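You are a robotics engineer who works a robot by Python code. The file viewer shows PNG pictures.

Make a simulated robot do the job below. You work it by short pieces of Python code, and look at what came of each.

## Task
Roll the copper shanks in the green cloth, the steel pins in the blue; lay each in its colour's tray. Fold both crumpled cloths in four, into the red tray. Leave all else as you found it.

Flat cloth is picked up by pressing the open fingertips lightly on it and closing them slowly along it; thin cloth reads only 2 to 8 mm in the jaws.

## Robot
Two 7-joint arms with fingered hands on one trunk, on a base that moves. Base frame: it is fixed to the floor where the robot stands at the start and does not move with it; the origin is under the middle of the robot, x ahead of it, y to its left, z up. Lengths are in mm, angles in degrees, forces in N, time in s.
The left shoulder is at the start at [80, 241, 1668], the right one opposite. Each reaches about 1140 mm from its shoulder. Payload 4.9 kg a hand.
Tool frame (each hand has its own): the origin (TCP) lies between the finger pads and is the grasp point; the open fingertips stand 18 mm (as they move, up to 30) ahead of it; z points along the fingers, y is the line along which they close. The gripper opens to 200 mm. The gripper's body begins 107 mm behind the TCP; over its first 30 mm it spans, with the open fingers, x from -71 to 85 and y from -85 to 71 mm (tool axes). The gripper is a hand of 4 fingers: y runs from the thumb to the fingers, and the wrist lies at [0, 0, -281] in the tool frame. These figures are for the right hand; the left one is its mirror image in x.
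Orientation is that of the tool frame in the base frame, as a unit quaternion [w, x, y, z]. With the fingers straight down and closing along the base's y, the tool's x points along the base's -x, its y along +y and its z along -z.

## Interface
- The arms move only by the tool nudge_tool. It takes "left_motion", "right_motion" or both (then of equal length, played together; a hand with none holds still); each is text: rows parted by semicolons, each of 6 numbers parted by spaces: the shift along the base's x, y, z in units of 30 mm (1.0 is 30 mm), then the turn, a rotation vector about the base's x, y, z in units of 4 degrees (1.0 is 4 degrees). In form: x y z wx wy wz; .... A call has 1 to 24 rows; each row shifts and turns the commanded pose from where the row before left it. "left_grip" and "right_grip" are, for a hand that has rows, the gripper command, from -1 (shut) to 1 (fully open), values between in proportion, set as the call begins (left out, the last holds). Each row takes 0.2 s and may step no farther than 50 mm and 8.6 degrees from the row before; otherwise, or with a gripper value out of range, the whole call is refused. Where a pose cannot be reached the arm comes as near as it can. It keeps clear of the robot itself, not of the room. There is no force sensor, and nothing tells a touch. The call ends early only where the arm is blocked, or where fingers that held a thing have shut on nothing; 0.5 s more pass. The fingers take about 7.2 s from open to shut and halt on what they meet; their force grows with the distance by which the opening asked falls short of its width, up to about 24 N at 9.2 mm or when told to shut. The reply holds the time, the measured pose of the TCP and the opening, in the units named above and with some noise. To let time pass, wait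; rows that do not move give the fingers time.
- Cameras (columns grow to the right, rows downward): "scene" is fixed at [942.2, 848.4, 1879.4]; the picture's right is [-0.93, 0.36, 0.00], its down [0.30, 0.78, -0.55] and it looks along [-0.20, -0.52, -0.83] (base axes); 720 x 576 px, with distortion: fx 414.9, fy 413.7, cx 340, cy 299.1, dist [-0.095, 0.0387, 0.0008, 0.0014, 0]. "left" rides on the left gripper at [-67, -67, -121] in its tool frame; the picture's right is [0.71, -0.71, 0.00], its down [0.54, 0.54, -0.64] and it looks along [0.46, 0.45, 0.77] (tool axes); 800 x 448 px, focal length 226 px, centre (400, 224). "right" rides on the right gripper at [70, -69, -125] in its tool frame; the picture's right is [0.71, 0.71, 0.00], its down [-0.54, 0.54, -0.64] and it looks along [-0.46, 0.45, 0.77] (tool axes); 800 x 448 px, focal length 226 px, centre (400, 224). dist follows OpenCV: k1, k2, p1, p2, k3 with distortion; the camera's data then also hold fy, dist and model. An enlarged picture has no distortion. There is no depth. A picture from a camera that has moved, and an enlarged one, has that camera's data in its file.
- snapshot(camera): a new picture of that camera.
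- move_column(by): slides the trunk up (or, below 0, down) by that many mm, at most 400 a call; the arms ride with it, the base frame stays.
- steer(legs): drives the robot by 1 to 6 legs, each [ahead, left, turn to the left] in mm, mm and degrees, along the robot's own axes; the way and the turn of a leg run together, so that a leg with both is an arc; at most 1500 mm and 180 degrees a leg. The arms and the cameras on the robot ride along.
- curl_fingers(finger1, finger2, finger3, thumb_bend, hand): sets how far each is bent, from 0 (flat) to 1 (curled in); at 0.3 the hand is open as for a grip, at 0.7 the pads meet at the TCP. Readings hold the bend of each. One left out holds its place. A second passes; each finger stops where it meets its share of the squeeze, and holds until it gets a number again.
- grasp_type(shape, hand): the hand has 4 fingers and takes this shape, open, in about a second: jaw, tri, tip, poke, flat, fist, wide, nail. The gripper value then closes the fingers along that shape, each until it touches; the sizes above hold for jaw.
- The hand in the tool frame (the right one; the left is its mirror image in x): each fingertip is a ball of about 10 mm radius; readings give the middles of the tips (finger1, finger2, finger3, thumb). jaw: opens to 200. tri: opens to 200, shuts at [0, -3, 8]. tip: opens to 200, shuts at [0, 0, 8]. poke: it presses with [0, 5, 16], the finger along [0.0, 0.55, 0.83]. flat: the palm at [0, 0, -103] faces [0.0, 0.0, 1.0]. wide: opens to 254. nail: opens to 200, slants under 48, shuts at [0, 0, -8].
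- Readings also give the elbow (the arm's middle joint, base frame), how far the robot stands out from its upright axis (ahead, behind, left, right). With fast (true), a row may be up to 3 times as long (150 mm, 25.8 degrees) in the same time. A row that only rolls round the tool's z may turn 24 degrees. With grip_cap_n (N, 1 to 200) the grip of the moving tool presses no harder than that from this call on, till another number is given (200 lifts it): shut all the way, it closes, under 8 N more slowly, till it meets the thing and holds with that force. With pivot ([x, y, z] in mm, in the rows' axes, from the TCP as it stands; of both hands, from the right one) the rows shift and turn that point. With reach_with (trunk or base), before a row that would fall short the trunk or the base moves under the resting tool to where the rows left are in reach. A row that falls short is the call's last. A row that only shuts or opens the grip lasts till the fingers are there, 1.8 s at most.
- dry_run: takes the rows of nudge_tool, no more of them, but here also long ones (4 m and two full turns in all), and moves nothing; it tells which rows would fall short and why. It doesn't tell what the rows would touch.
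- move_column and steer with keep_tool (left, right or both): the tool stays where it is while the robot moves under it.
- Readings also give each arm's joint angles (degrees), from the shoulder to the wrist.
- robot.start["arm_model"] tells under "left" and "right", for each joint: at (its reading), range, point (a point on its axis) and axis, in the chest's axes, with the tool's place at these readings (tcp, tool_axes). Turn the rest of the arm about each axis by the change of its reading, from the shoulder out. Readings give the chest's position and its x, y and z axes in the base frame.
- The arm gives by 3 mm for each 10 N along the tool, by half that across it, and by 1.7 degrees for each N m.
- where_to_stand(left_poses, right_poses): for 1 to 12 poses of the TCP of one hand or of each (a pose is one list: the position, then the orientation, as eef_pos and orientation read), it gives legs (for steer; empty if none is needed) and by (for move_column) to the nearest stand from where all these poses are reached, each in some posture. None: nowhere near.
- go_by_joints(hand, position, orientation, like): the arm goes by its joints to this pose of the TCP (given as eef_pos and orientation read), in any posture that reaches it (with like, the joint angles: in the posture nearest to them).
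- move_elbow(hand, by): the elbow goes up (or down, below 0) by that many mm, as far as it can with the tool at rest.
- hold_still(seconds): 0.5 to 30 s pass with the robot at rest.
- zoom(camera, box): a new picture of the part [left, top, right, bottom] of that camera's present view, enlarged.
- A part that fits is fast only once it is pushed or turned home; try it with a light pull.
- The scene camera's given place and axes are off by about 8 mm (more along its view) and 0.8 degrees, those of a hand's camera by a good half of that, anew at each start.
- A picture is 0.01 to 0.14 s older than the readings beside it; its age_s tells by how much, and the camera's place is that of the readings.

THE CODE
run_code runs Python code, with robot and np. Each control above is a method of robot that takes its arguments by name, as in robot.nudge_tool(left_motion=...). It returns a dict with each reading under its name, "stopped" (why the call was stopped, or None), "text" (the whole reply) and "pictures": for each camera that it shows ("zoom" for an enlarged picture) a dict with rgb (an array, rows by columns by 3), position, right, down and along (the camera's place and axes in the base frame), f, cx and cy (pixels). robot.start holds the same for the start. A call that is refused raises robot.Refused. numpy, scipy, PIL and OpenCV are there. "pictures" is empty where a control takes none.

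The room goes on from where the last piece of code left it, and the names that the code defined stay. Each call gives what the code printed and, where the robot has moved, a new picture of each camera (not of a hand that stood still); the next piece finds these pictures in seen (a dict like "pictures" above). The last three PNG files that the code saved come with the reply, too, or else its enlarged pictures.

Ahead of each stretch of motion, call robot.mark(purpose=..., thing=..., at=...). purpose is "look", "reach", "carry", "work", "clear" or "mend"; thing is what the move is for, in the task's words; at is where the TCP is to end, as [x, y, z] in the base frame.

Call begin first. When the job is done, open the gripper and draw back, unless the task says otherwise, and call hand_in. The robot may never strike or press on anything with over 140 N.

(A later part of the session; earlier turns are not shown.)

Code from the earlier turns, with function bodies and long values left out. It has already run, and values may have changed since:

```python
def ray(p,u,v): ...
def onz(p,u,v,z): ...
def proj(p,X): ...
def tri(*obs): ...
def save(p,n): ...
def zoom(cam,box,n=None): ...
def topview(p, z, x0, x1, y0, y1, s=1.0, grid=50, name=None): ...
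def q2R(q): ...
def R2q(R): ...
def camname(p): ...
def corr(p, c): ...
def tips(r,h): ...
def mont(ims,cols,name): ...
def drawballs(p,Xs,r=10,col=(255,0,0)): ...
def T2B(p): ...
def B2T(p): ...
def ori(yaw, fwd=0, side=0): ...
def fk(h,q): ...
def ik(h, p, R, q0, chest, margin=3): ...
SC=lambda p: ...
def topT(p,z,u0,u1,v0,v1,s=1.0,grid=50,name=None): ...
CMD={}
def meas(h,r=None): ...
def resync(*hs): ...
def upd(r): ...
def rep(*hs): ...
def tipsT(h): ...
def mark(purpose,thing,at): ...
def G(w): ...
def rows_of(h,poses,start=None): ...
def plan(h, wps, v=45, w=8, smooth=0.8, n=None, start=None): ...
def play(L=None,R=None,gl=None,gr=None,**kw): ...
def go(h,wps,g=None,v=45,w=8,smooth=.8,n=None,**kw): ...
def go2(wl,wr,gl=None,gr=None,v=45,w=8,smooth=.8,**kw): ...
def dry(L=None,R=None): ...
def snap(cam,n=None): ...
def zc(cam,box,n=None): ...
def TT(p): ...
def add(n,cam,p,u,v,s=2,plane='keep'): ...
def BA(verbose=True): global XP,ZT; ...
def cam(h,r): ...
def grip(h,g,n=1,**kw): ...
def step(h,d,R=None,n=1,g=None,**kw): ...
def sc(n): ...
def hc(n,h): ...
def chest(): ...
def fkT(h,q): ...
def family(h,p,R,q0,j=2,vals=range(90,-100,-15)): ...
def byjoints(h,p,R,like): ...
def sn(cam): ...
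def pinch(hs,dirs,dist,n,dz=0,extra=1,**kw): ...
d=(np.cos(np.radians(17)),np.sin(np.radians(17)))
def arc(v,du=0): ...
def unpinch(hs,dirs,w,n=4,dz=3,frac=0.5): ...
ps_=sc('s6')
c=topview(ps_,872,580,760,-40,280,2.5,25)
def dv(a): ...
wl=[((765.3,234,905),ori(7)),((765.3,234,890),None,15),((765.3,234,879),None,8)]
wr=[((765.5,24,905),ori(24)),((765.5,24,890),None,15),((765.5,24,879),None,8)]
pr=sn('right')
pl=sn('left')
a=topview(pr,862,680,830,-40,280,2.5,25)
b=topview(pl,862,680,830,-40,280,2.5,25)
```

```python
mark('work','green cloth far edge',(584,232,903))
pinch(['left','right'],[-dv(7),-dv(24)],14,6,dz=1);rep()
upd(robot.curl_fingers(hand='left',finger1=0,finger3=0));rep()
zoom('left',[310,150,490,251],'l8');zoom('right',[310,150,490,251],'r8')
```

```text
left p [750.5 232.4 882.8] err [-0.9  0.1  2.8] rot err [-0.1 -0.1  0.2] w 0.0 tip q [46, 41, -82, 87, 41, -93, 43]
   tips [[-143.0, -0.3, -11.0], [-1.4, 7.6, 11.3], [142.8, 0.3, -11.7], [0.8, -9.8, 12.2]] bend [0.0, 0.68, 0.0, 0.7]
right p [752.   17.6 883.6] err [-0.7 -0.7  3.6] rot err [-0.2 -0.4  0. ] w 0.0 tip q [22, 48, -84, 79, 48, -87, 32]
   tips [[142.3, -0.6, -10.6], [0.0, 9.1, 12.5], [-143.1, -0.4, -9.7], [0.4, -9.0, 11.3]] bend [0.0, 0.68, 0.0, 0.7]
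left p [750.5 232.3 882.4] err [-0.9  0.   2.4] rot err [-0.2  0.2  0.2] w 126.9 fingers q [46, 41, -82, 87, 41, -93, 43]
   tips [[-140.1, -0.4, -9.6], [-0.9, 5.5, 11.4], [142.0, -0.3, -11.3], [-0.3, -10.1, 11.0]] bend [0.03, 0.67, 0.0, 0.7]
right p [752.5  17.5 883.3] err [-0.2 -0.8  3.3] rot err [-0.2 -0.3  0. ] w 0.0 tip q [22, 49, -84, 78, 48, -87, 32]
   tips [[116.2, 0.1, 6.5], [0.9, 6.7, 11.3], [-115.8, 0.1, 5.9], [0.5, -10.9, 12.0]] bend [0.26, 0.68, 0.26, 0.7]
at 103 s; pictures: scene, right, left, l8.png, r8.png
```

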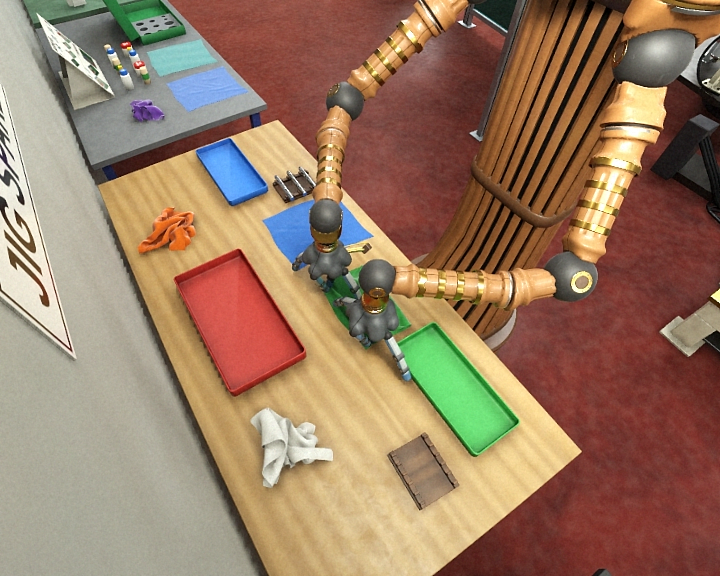

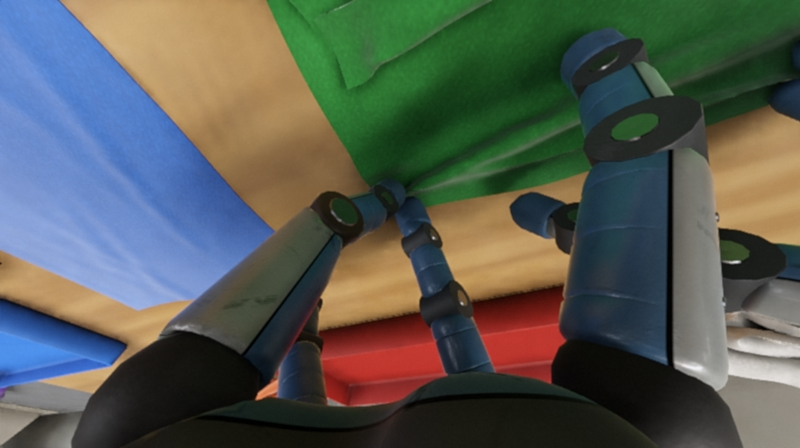

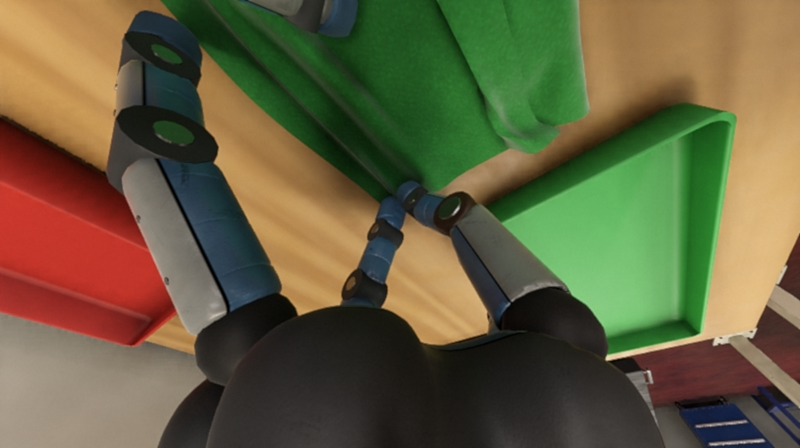

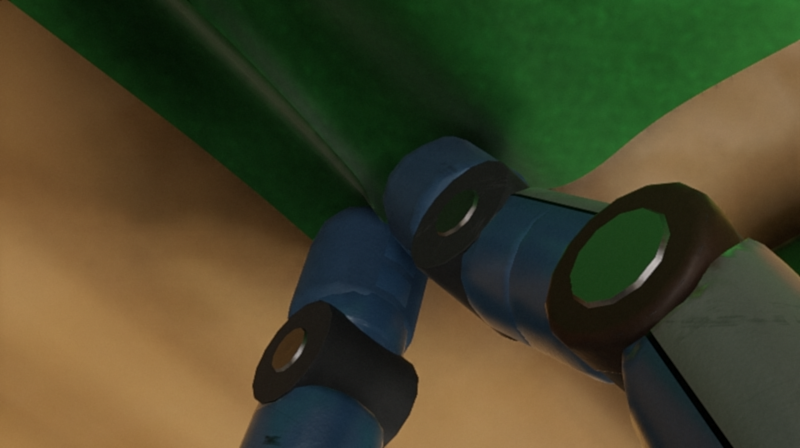

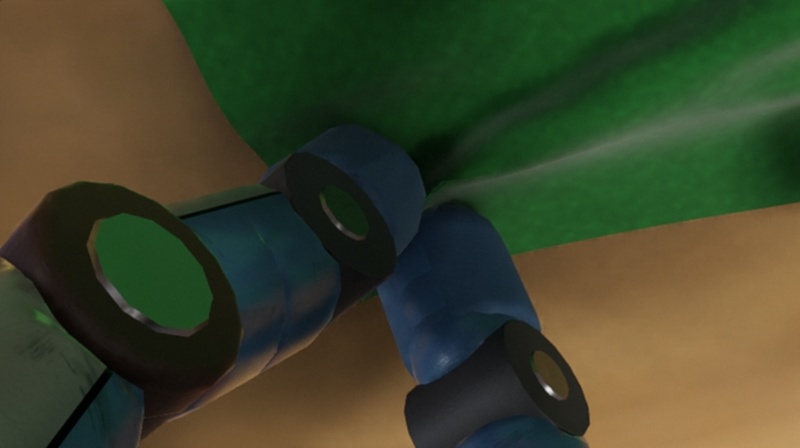

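```python
upd(robot.curl_fingers(hand='right',finger1=0,finger3=0))
def arc2(v,y0,y1):
    pts=[(746,905),(728,935),(700,955),(668,961),(635,952),(605,930),(586,903),(582,894)]
    return [((u,v,z),ori(y0+(y1-y0)*min(1,k/6)),18 if k<7 else 8) for k,(u,z) in enumerate(pts)]
go2(arc2(232,7,24),arc2(17,24,17),smooth=.6);rep()
zoom('scene',[330,220,490,348],'s6');zoom('left',[230,80,530,290],'l8');zoom('right',[310,80,630,300],'r8')
```

```text
left p [582.  232.5 894.5] err [0.  0.5 0.5] rot err [-0.1  0.1 -0.1] w 126.9 fingers q [75, 36, -108, 115, 35, -100, 67]
   tips [[-140.1, -0.4, -9.6], [0.1, 5.5, 11.4], [140.5, -0.8, -10.4], [-0.3, -10.1, 11.0]] bend [0.02, 0.67, 0.0, 0.7]
right p [581.   16.5 894.6] err [-1.  -0.5  0.6] rot err [-0.2 -0.1  0.1] w 125.5 fingers q [39, 38, -98, 106, 38, -98, 51]
   tips [[139.1, 0.0, -10.5], [4.4, 8.5, 12.5], [-139.1, 0.0, -10.1], [-0.5, -6.8, 10.3]] bend [0.1, 0.67, 0.09, 0.7]
at 109 s; pictures: scene, right, left, s6.png, l8.png, r8.png
```

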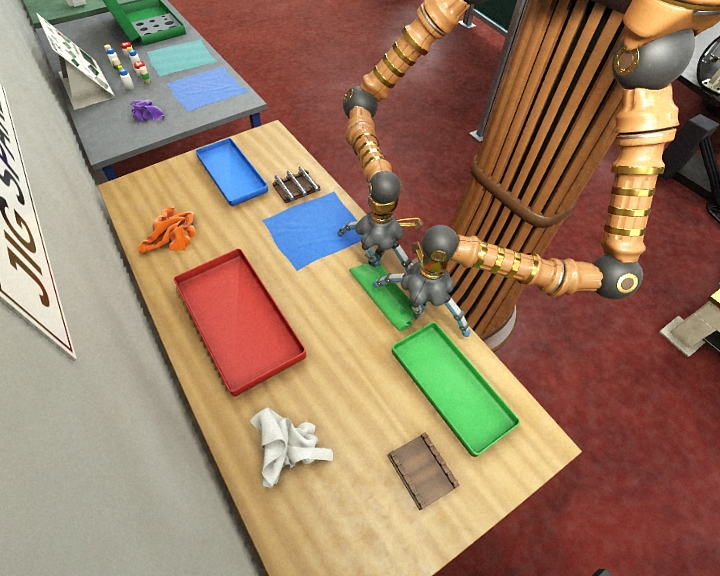

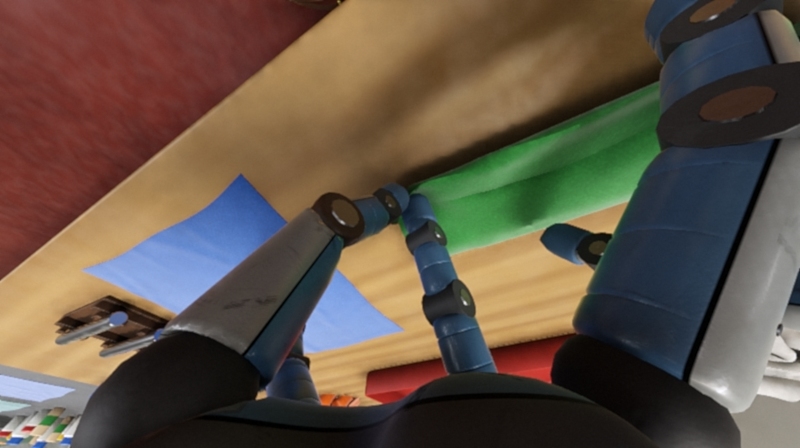

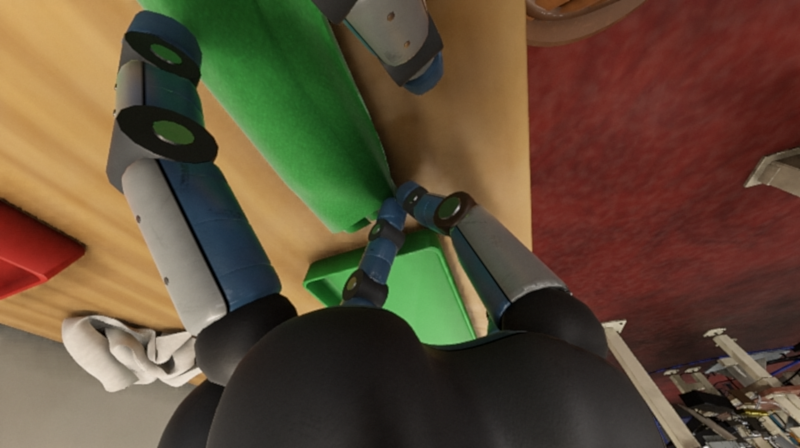

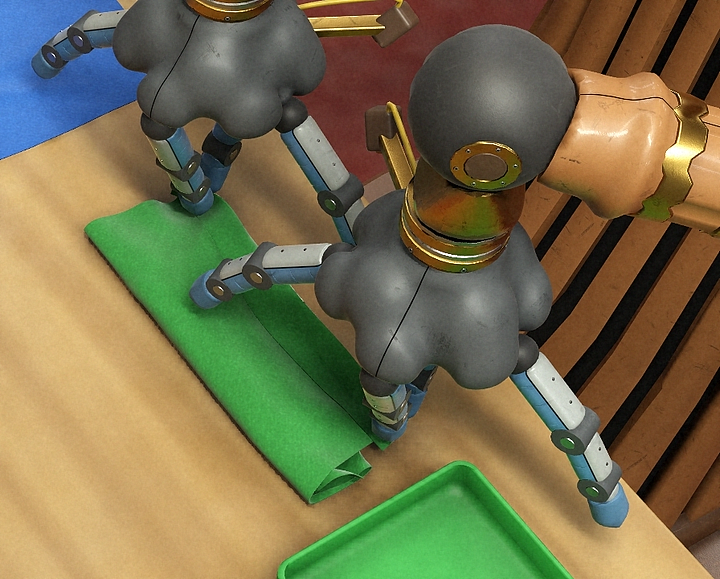

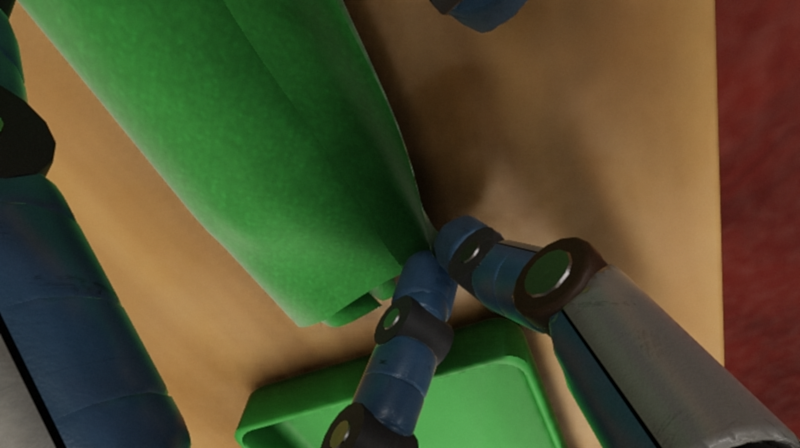

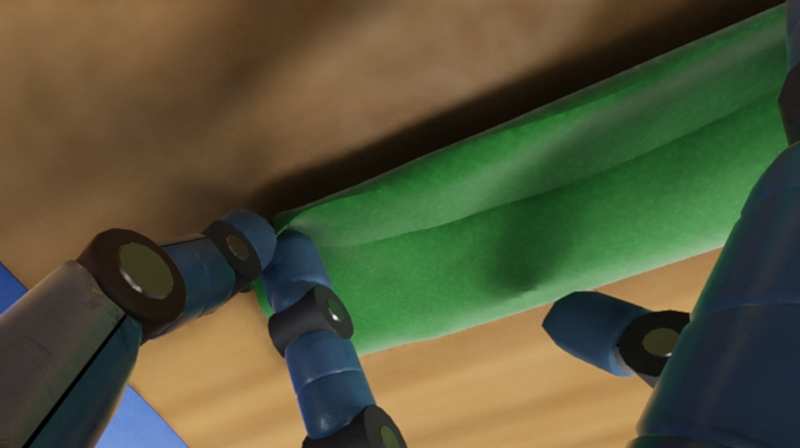

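```python
mark('work','green cloth end',(535,232,883))
go2([((586,232,883.5),ori(24,0,-3))],[((586,17,883.5),ori(17))],v=8,smooth=.5);rep()
upd(robot.curl_fingers(hand='left',thumb_bend=0.6));upd(robot.curl_fingers(hand='right',thumb_bend=0.6));rep()
print(tipsT('left').round(1),tipsT('right').round(1))
zoom('left',[290,120,490,270],'l8');zoom('right',[330,120,570,270],'r8')
```

```text
left p [585.5 232.6 883.5] err [-0.5  0.6  0. ] rot err [-0.   0.1 -0.1] w 126.9 fingers q [77, 36, -108, 113, 36, -97, 65]
   tips [[-140.1, -0.4, -9.6], [0.1, 5.5, 11.4], [140.5, -0.8, -10.4], [-0.3, -10.1, 11.0]] bend [0.02, 0.67, 0.0, 0.7]
right p [585.5  16.6 884.7] err [-0.5 -0.4  1.2] rot err [-0.2 -0.1  0.1] w 125.2 fingers q [38, 38, -98, 105, 38, -97, 50]
   tips [[139.1, 0.0, -10.5], [5.7, 8.0, 12.4], [-139.1, 0.0, -10.1], [0.4, -5.2, 9.3]] bend [0.1, 0.67, 0.09, 0.7]
left p [585.4 232.9 883.6] err [-0.6  0.9  0.1] rot err [-0.   0.1 -0.1] w 129.7 fingers q [77, 36, -108, 113, 36, -97, 65]
   tips [[-140.1, -0.4, -9.6], [1.2, -36.9, -18.8], [140.5, -0.8, -10.4], [0.3, -33.6, 5.1]] bend [0.02, 0.86, 0.0, 0.36]
right p [585.4  16.3 884.8] err [-0.6 -0.7  1.3] rot err [-0.2 -0.1  0.1] w 130.5 fingers q [38, 38, -98, 105, 38, -97, 50]
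   tips [[139.1, 0.0, -10.5], [-0.5, -34.3, -18.1], [-139.1, 0.0, -10.1], [0.8, -38.3, 10.1]] bend [0.1, 0.85, 0.09, 0.6]
[[641.9 105.4 899.9]
 [551.2 220.  903.2]
 [527.7 361.4 887.3]
 [554.5 219.3 879.3]] [[ 544.5  149.3  894.7]
 [ 552.8    5.8  902.9]
 [ 626.3 -116.6  895.5]
 [ 548.6    5.8  874.7]]
at 113 s; pictures: scene, right, left, l8.png, r8.png
```

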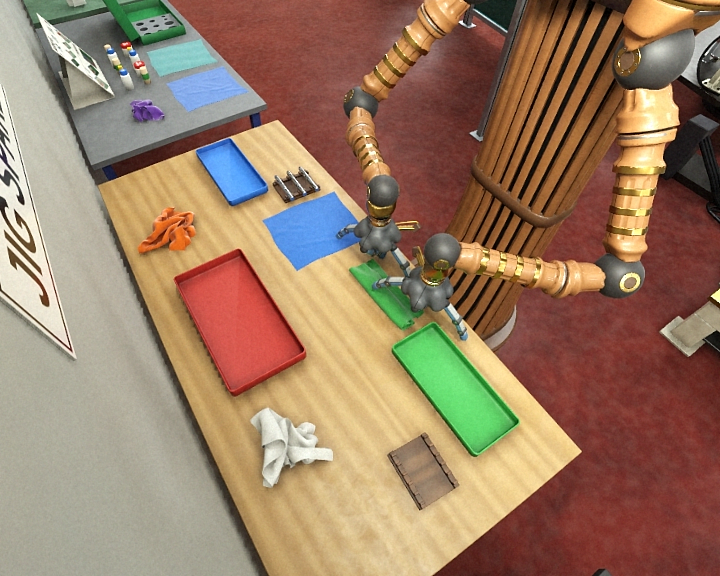

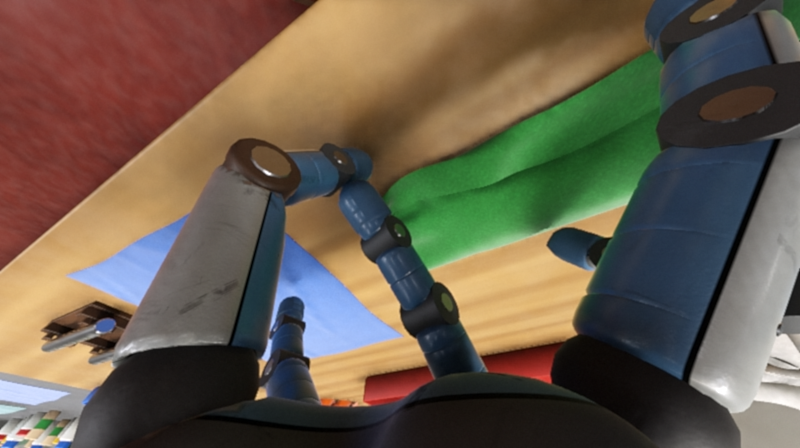

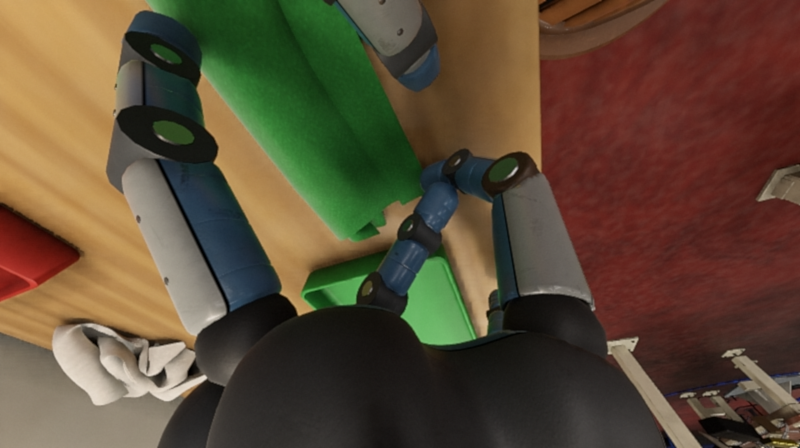

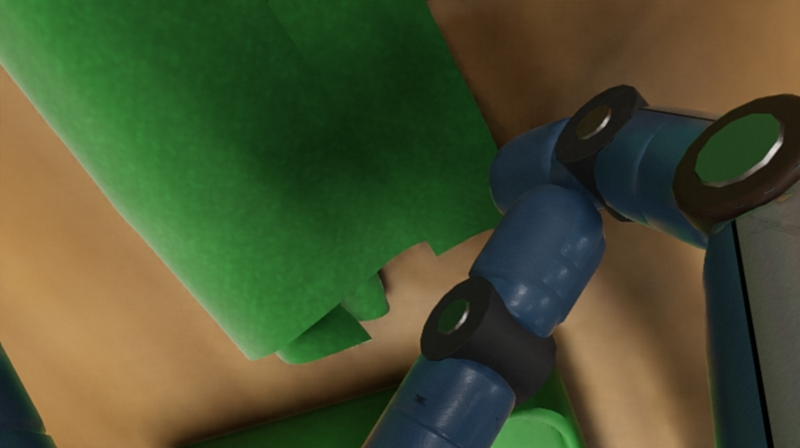

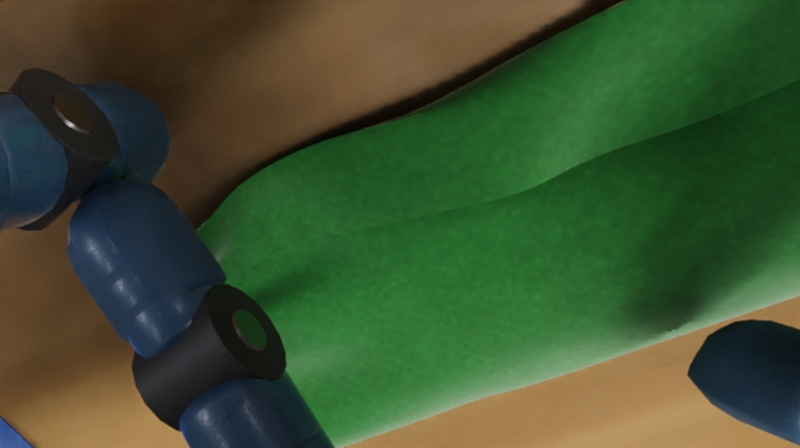

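```python
mark('clear','green cloth end',(580,200,945))
go2([((583,232,915),ori(24),20),((580,215,945),ori(15))],[((583,15,915),None,20),((575,-120,955),ori(22))],v=40)
upd(robot.grasp_type(shape='jaw',hand='left'));upd(robot.grasp_type(shape='jaw',hand='right'));rep()
zoom('scene',[335,245,445,333],'s6');zoom('left',[230,0,560,290],'l8');zoom('right',[400,100,640,300],'r8')
```

```text
left p [579.3 214.9 945.7] err [-0.7 -0.1  0.7] rot err [ 0.1 -0.1 -0.1] w 199.4 jaw q [69, 42, -105, 120, 41, -102, 67]
   tips [[-110.1, -0.2, 8.1], [-0.4, 109.5, 7.4], [109.9, -0.4, 7.9], [0.3, -109.4, 8.2]] bend [0.3, 0.3, 0.3, 0.29]
right p [ 574.4 -121.1  956. ] err [-0.6 -1.1  1. ] rot err [-0.2 -0.1 -0. ] w 193.1 jaw q [60, 46, -105, 120, 45, -101, 40]
   tips [[110.9, -0.6, 8.2], [-0.5, 101.4, 11.5], [-111.5, -0.2, 8.4], [0.1, -105.1, 9.5]] bend [0.29, 0.33, 0.29, 0.32]
at 117 s; pictures: scene, right, left, s6.png, l8.png, r8.png
```

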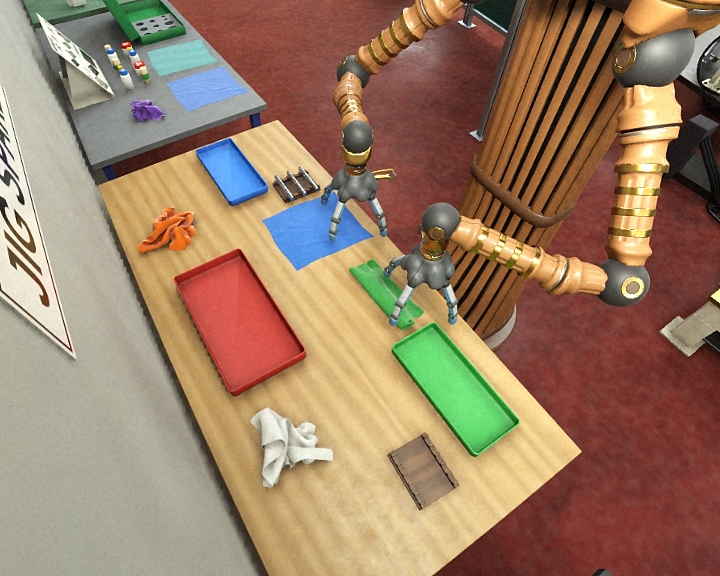

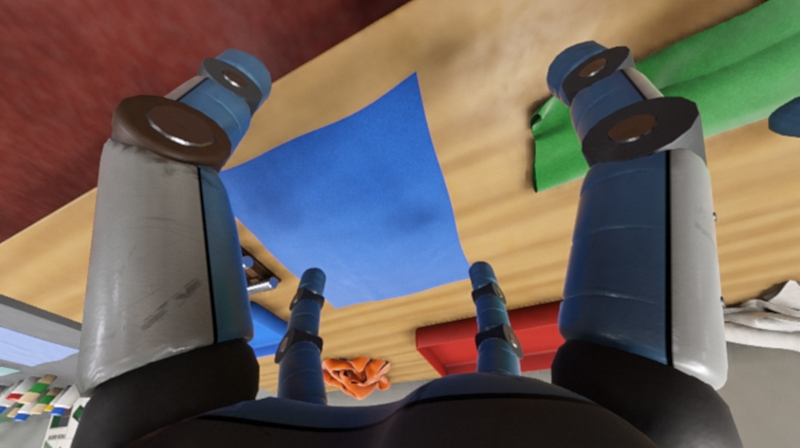

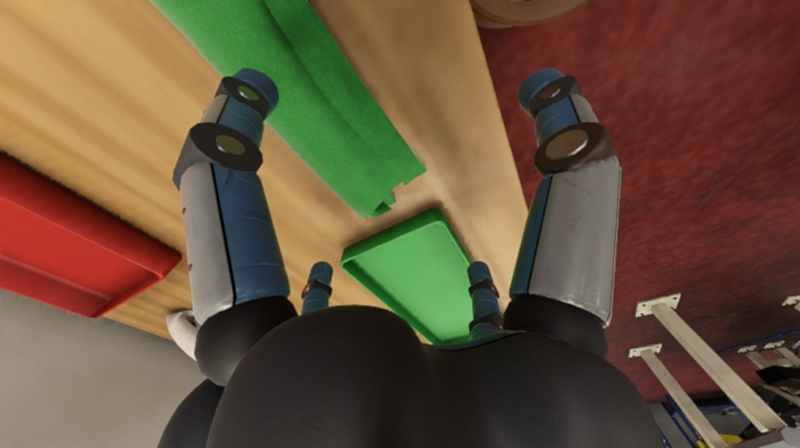

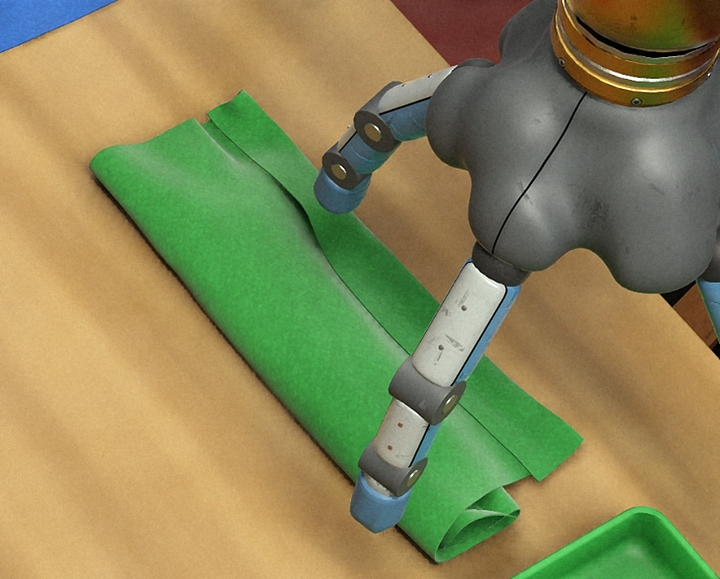

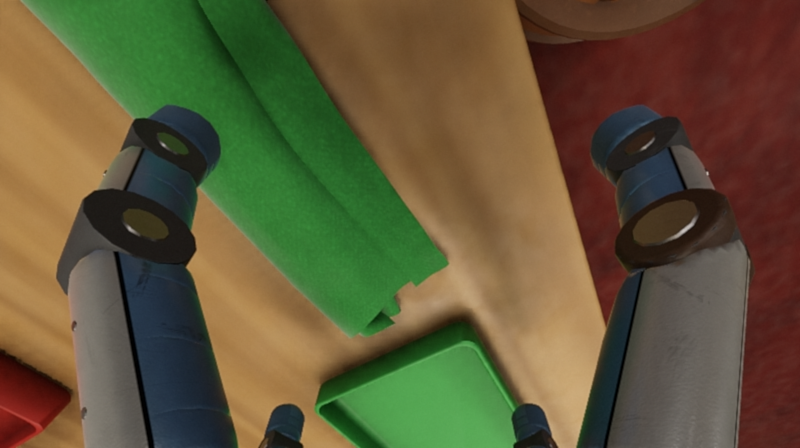

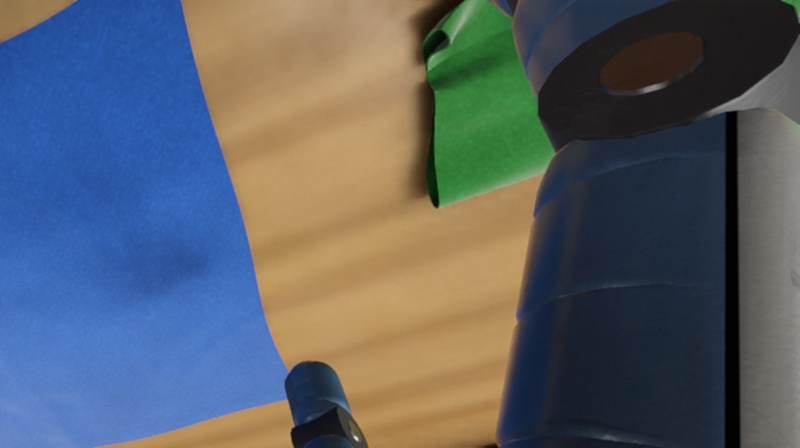

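```python
pl=hc('l8','left');ps_=sc('s6')
print('apex left',tri((pl,447,264),(ps_,583,439)),'hem left',tri((pl,417,285),(ps_,540,481)),'front left',tri((pl,354,335),(ps_,439,560)))
a=topview(pl,872,540,700,-40,280,2.5,25);c=topview(ps_,872,540,700,-40,280,2.5,25)
mont([a,c],2,'t');zoom('scene',[392,308,428,337],'s7')
```

```text
apex left (array([558.2, 232.6, 865.6]), [0.4, 0.4]) hem left (array([584.8, 238.3, 861.3]), [0.9, 0.9]) front left (array([647.8, 249.2, 866.4]), [1.4, 1.4])
at 117 s; pictures: t.png, s7.png
```

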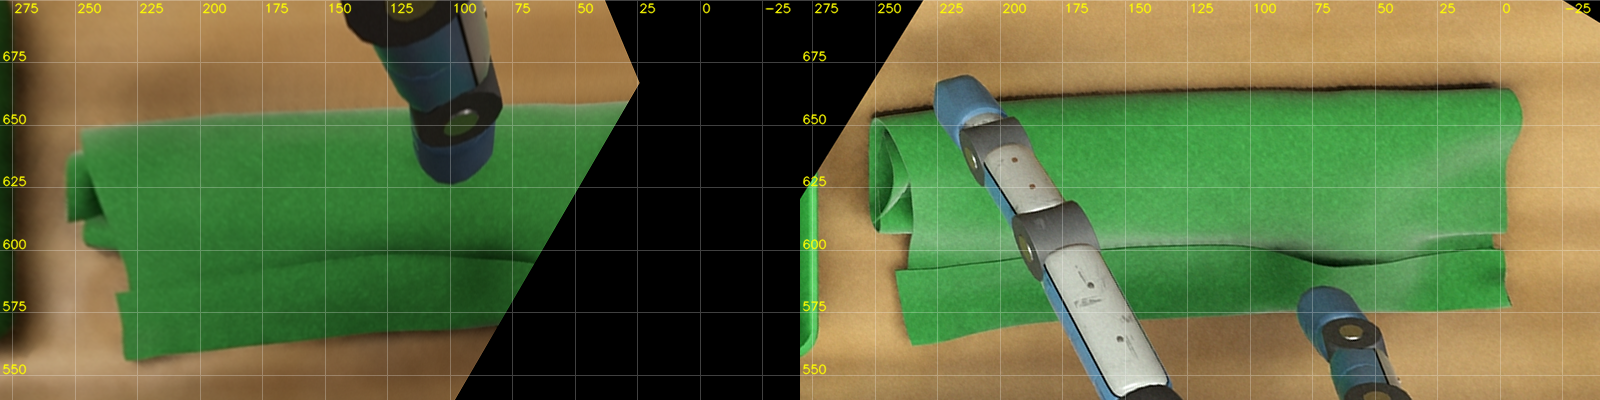

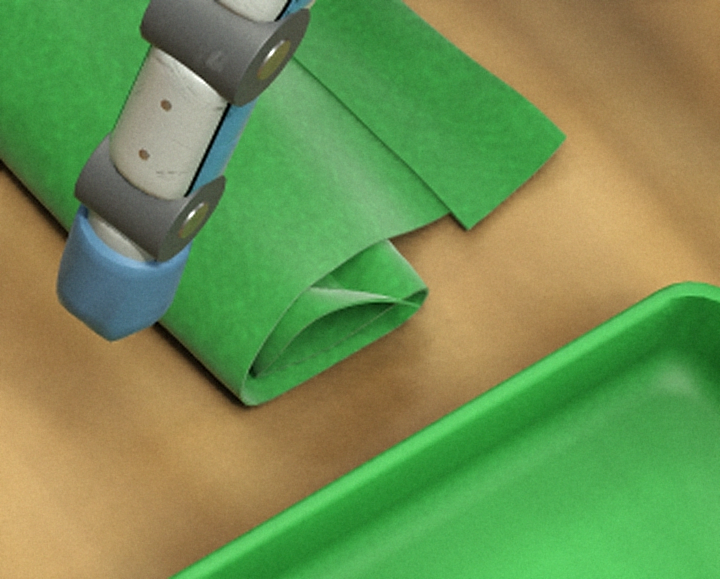

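```python
def tcp_for(R,tool_pt,world_pt): return np.array(world_pt,float)-R@np.array(tool_pt,float)
Rs=ori(-43,17)
rad=78
rearL=np.array([-rad/2,-rad/2,8.7])   # midpoint of finger1 and thumb (left hand)
print(Rs@rearL)
p1=tcp_for(Rs,rearL,(587,122,873));print(p1)
mark('work','green cloth end',p1)
wl=[(p1+(-8,10,45),Rs),(p1+(-2,0,14),Rs,20),(p1+(0,0,2),Rs,8)]
wr=[((569.3,-421,945),ori(42.7))]
n=17
play(plan('left',wl,n=n),plan('right',wr,n=n),G(136),G(48));rep();print(tipsT('left').round(1))
zoom('left',[200,40,600,264],'l8')
```

```text
[-50.16858281  -1.92485832 -24.43559329]
[637.16858281 123.92485832 897.43559329]
left p [636.4 124.  900.1] err [-0.8  0.1  0.7] rot err [ 0.  -0.  -0.1] w 136.0 jaw q [51, 54, -116, 115, 30, -81, 33]
   tips [[-77.8, 0.4, 8.1], [-0.4, 77.0, 7.4], [77.2, -0.1, 7.4], [-0.1, -77.5, 8.3]] bend [0.43, 0.43, 0.43, 0.43]
right p [ 568.6 -421.6  946.8] err [-0.7 -0.6  1.8] rot err [ 0.  -0.2  0. ] w 47.4 jaw q [89, 66, -113, 116, 58, -81, -8]
   tips [[32.5, -0.5, 8.1], [0.6, 33.0, 8.6], [-33.4, -0.6, 8.5], [0.4, -33.9, 8.1]] bend [0.61, 0.61, 0.6, 0.6]
[[588.3  66.9 876.9]
 [692.1  71.1 909.4]
 [688.9 180.4 908.4]
 [584.7 176.8 875.6]]
at 121 s; pictures: scene, right, left, l8.png
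```

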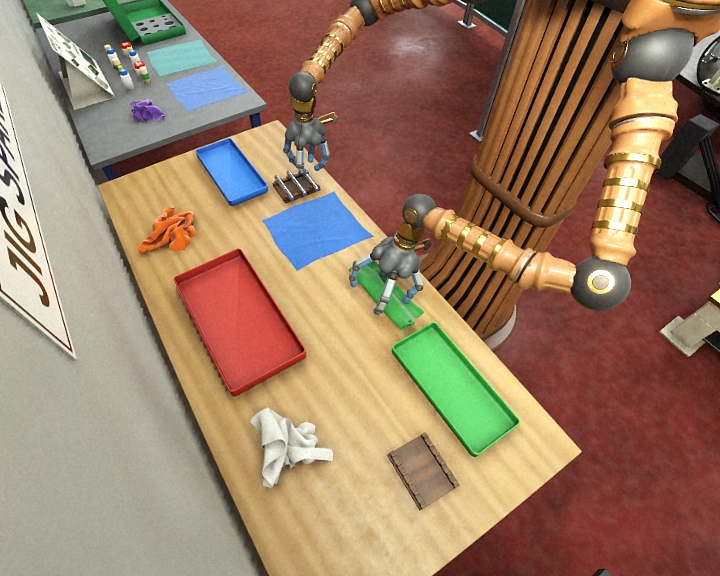

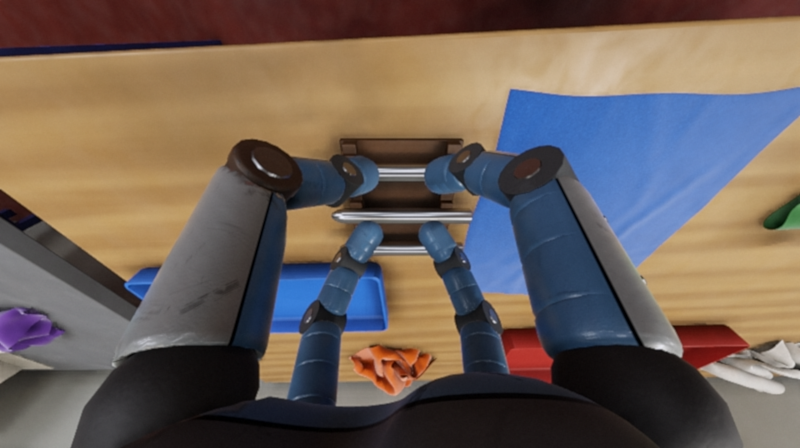

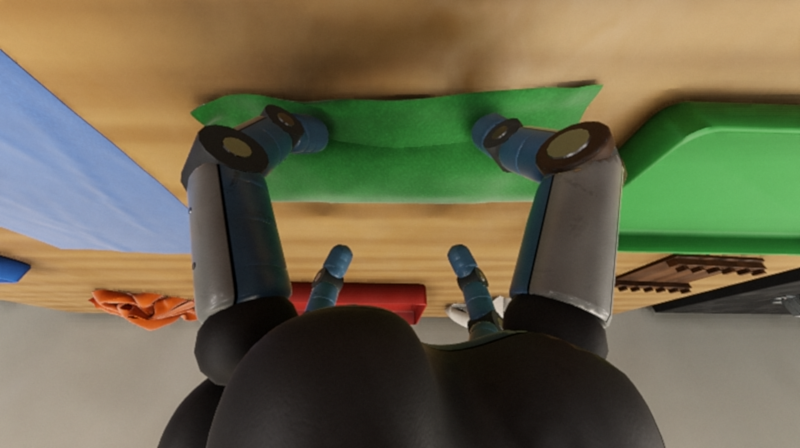

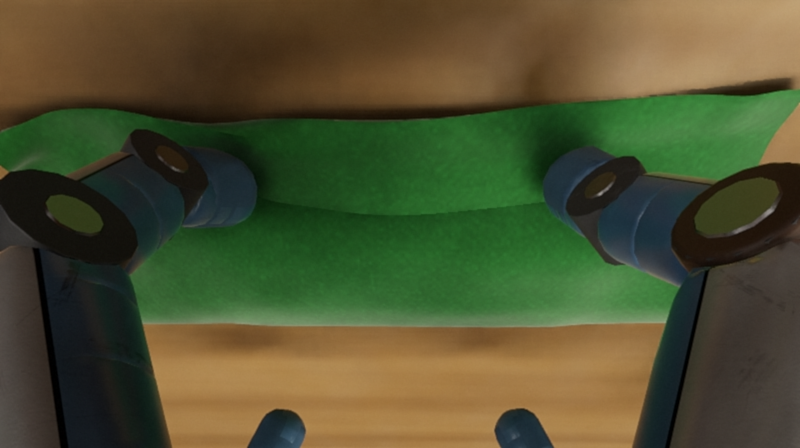

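```python
step('left',(-1,0,-4.5),n=2);rep('left');print(tipsT('left').round(1))
step('left',(-24,0,0),n=4);rep('left')
zoom('left',[180,30,620,276],'l8');zoom('scene',[335,245,445,333],'s6')
```

```text
left p [635.1 124.2 896.1] err [-1.   0.3  1.2] rot err [0.1 0.1 0. ] w 135.6 jaw q [51, 54, -116, 114, 30, -81, 33]
   tips [[-77.8, 0.4, 8.1], [-0.4, 77.0, 7.4], [77.2, -0.1, 7.4], [-0.1, -77.5, 8.3]] bend [0.43, 0.43, 0.43, 0.43]
[[587.   67.1 873. ]
 [690.9  71.5 905.2]
 [687.6 180.8 904.4]
 [583.2 177.  871.8]]
left p [611.6 124.3 895.9] err [-0.6  0.3  1. ] rot err [-0.  -0.   0.1] w 135.8 jaw q [53, 53, -119, 117, 28, -82, 34]
   tips [[-77.8, 0.4, 8.1], [-0.4, 77.0, 7.4], [77.2, -0.1, 7.4], [-0.1, -77.5, 8.3]] bend [0.43, 0.43, 0.43, 0.43]
at 124 s; pictures: scene, left, l8.png, s6.png
```

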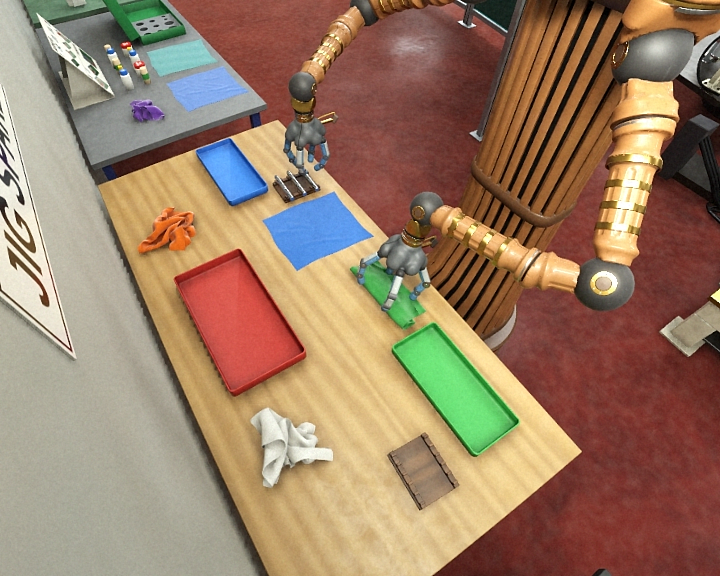

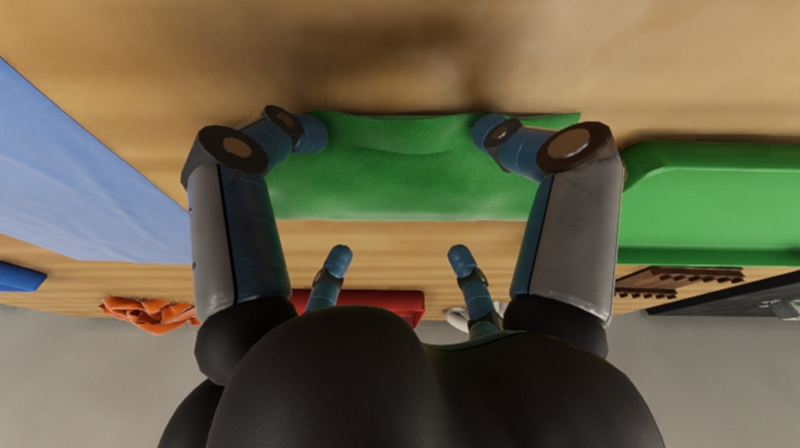

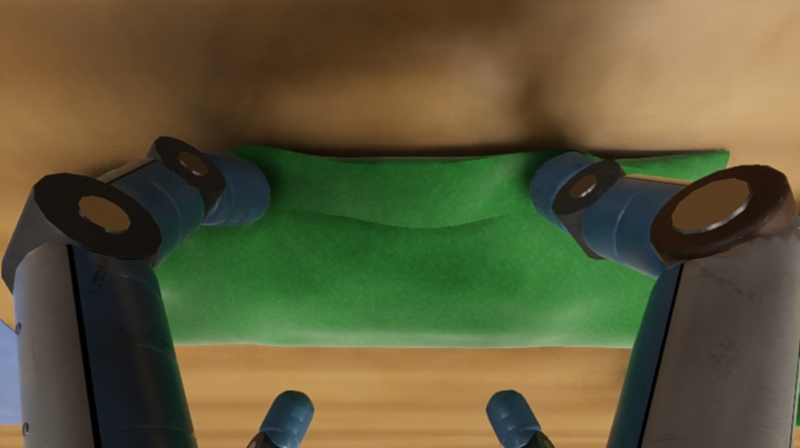

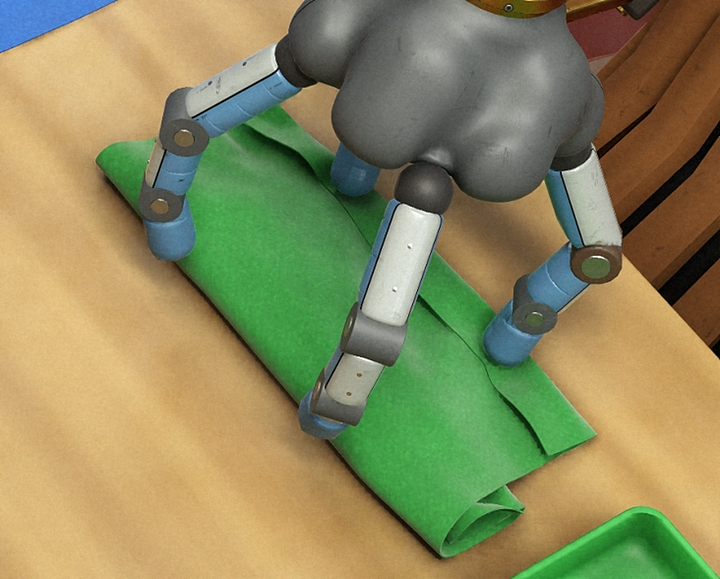

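```python
p,R=CMD['left']
go('left',[(p+(-30,0,0.3),None,7),(p+(-33,0,12),None,10)],smooth=.4);rep('left')
zoom('left',[180,30,620,276],'l8');zoom('scene',[335,245,445,333],'s6')
```

```text
left p [577.8 123.9 907.8] err [-1.4 -0.   0.9] rot err [-0.1 -0.1 -0.1] w 136.2 jaw q [55, 53, -122, 122, 26, -85, 37]
   tips [[-77.1, 0.0, 8.2], [-0.4, 77.0, 7.4], [77.2, -0.1, 7.4], [0.3, -76.8, 8.8]] bend [0.43, 0.43, 0.43, 0.43]
at 126 s; pictures: scene, left, l8.png, s6.png
```

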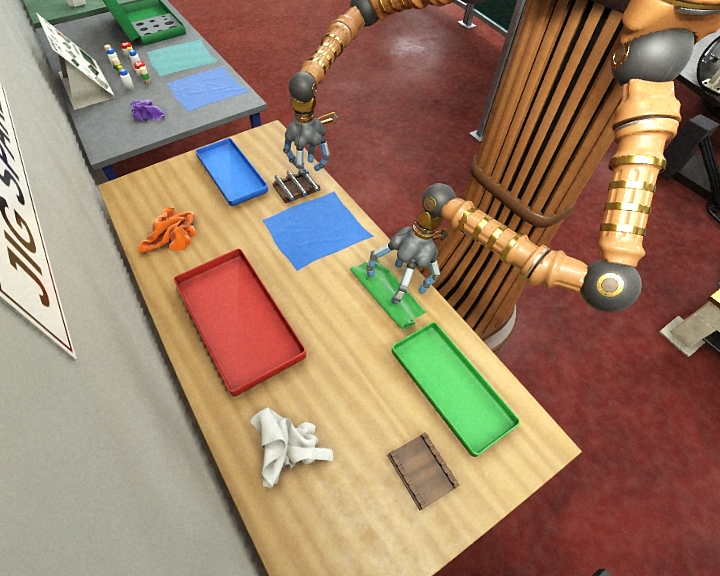

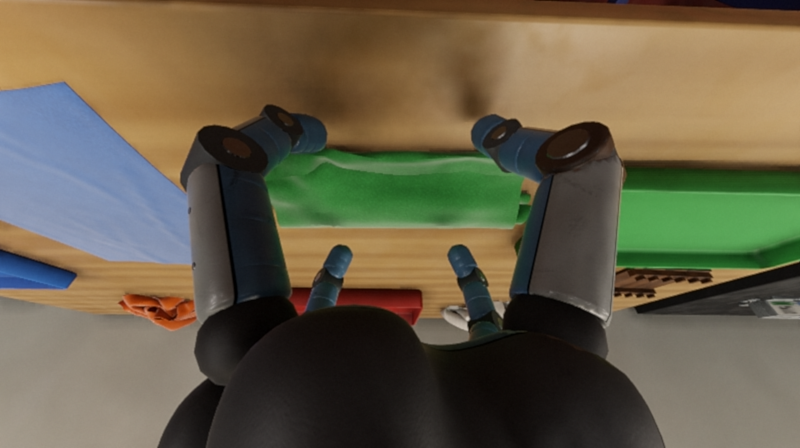

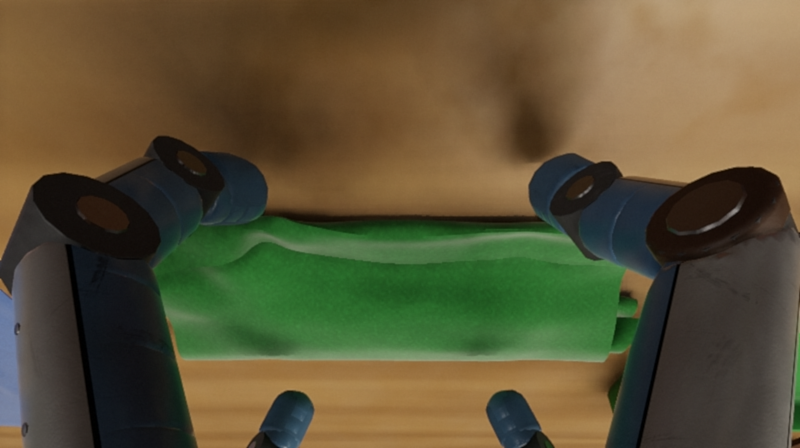

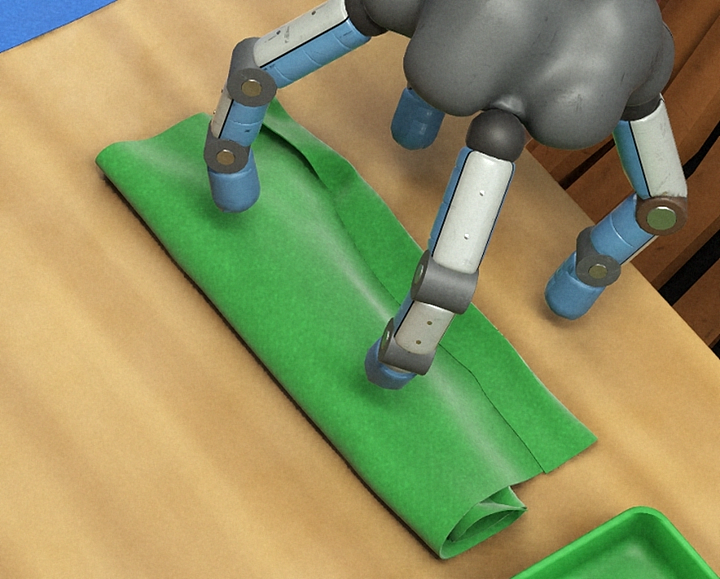

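```python
pl=hc('l8','left');ps_=sc('s6')
a=topview(pl,872,540,700,-40,280,2.5,25);c=topview(ps_,872,540,700,-40,280,2.5,25)
mont([a,c],2,'t')
mark('reach','green roll',(626,123,882))
go('left',[((600,123,915),ori(-43,8)),((626,123,905),ori(-43)),((626,123,882.5),None,10)],g=G(100),v=20,smooth=.6);rep('left')
zoom('left',[200,60,600,284],'l8');zoom('scene',[335,245,445,333],'s6')
```

```text
left p [625.7 123.  883. ] err [-0.3  0.   0.5] rot err [0. 0. 0.] w 99.2 jaw q [46, 53, -108, 105, 49, -85, 23]
   tips [[-58.2, 0.2, 7.9], [0.0, 58.9, 7.3], [58.5, -0.7, 8.2], [0.8, -60.3, 8.5]] bend [0.5, 0.5, 0.5, 0.5]
at 128 s; pictures: scene, left, t.png, l8.png, s6.png
```

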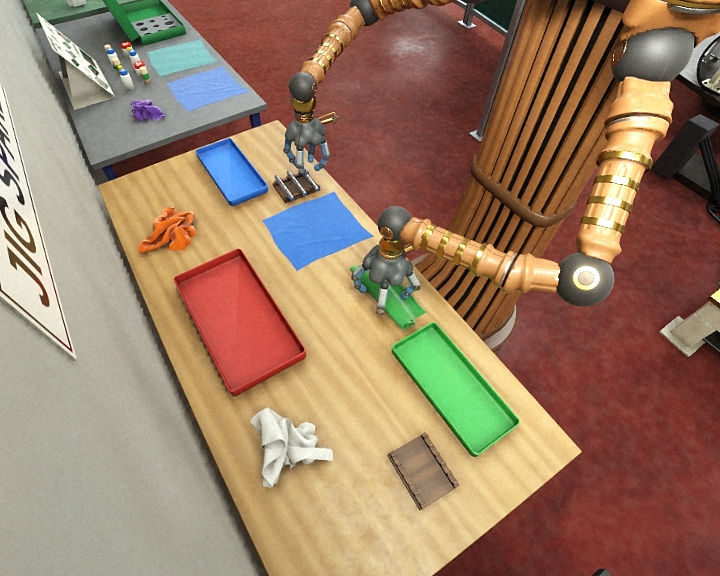

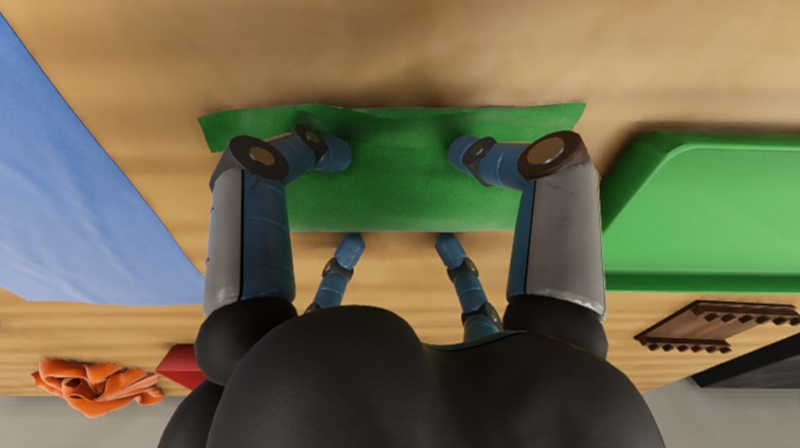

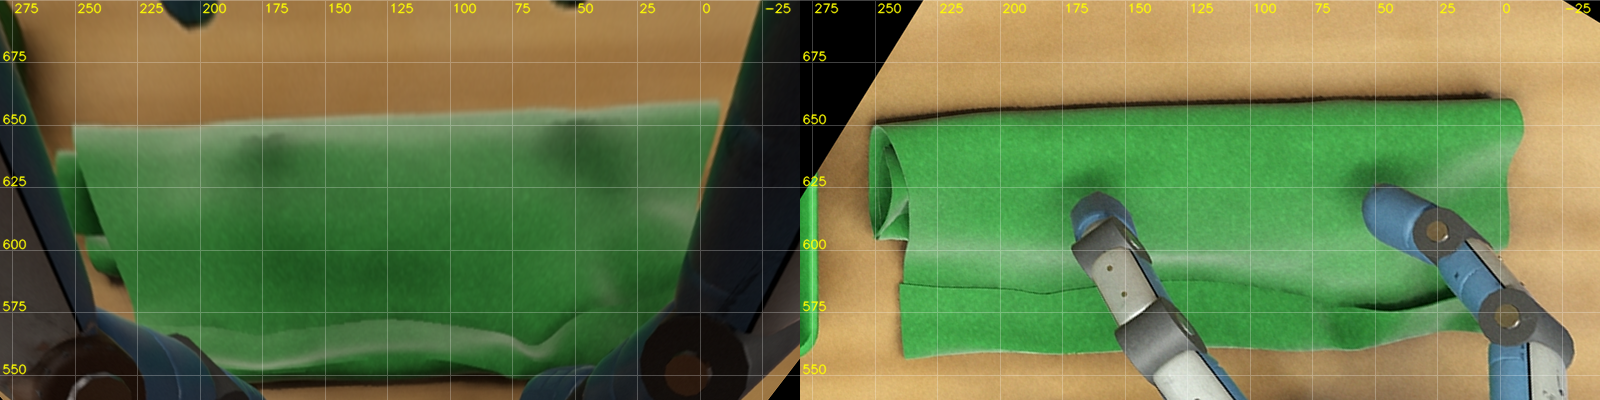

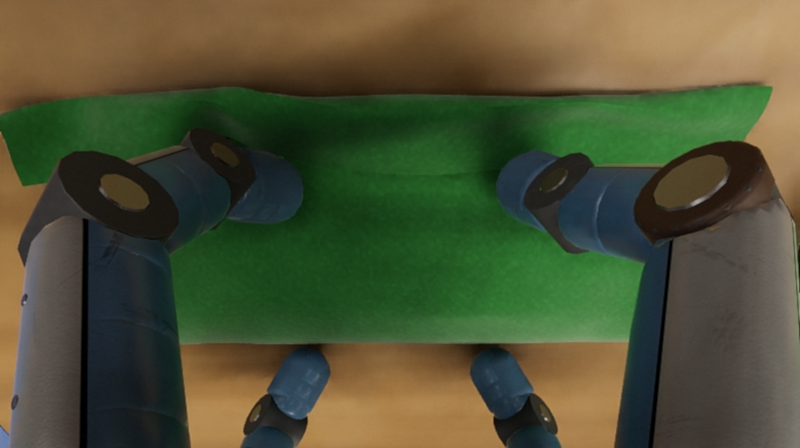

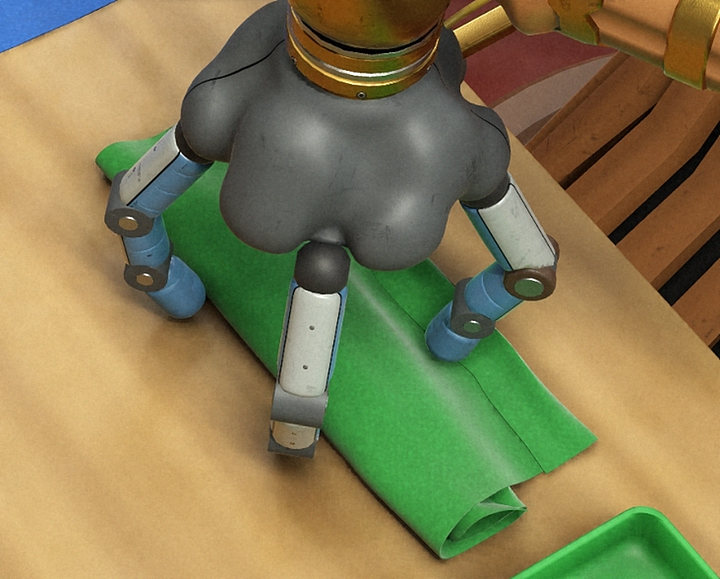

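```python
step('left',(-1,0,-2.5),n=1)
grip('left',-1,n=10,grip_cap_n=200);rep('left');print(tipsT('left').round(1))
zoom('left',[200,60,600,284],'l8');zoom('scene',[335,245,445,333],'s6')
```

```text
left p [623.9 123.1 889.1] err [-1.1  0.1  9.1] rot err [0. 0. 0.] w 41.1 jaw q [46, 53, -108, 105, 50, -86, 24]
   tips [[-16.2, 0.1, 2.0], [0.4, 18.5, 2.1], [17.9, 0.4, 2.4], [0.4, -24.8, 5.1]] bend [0.7, 0.69, 0.69, 0.62]
[[612.9 111.2 887.1]
 [637.7 110.8 887. ]
 [636.4 135.9 886.7]
 [606.  140.3 884. ]]
at 133 s; pictures: scene, left, l8.png, s6.png
```

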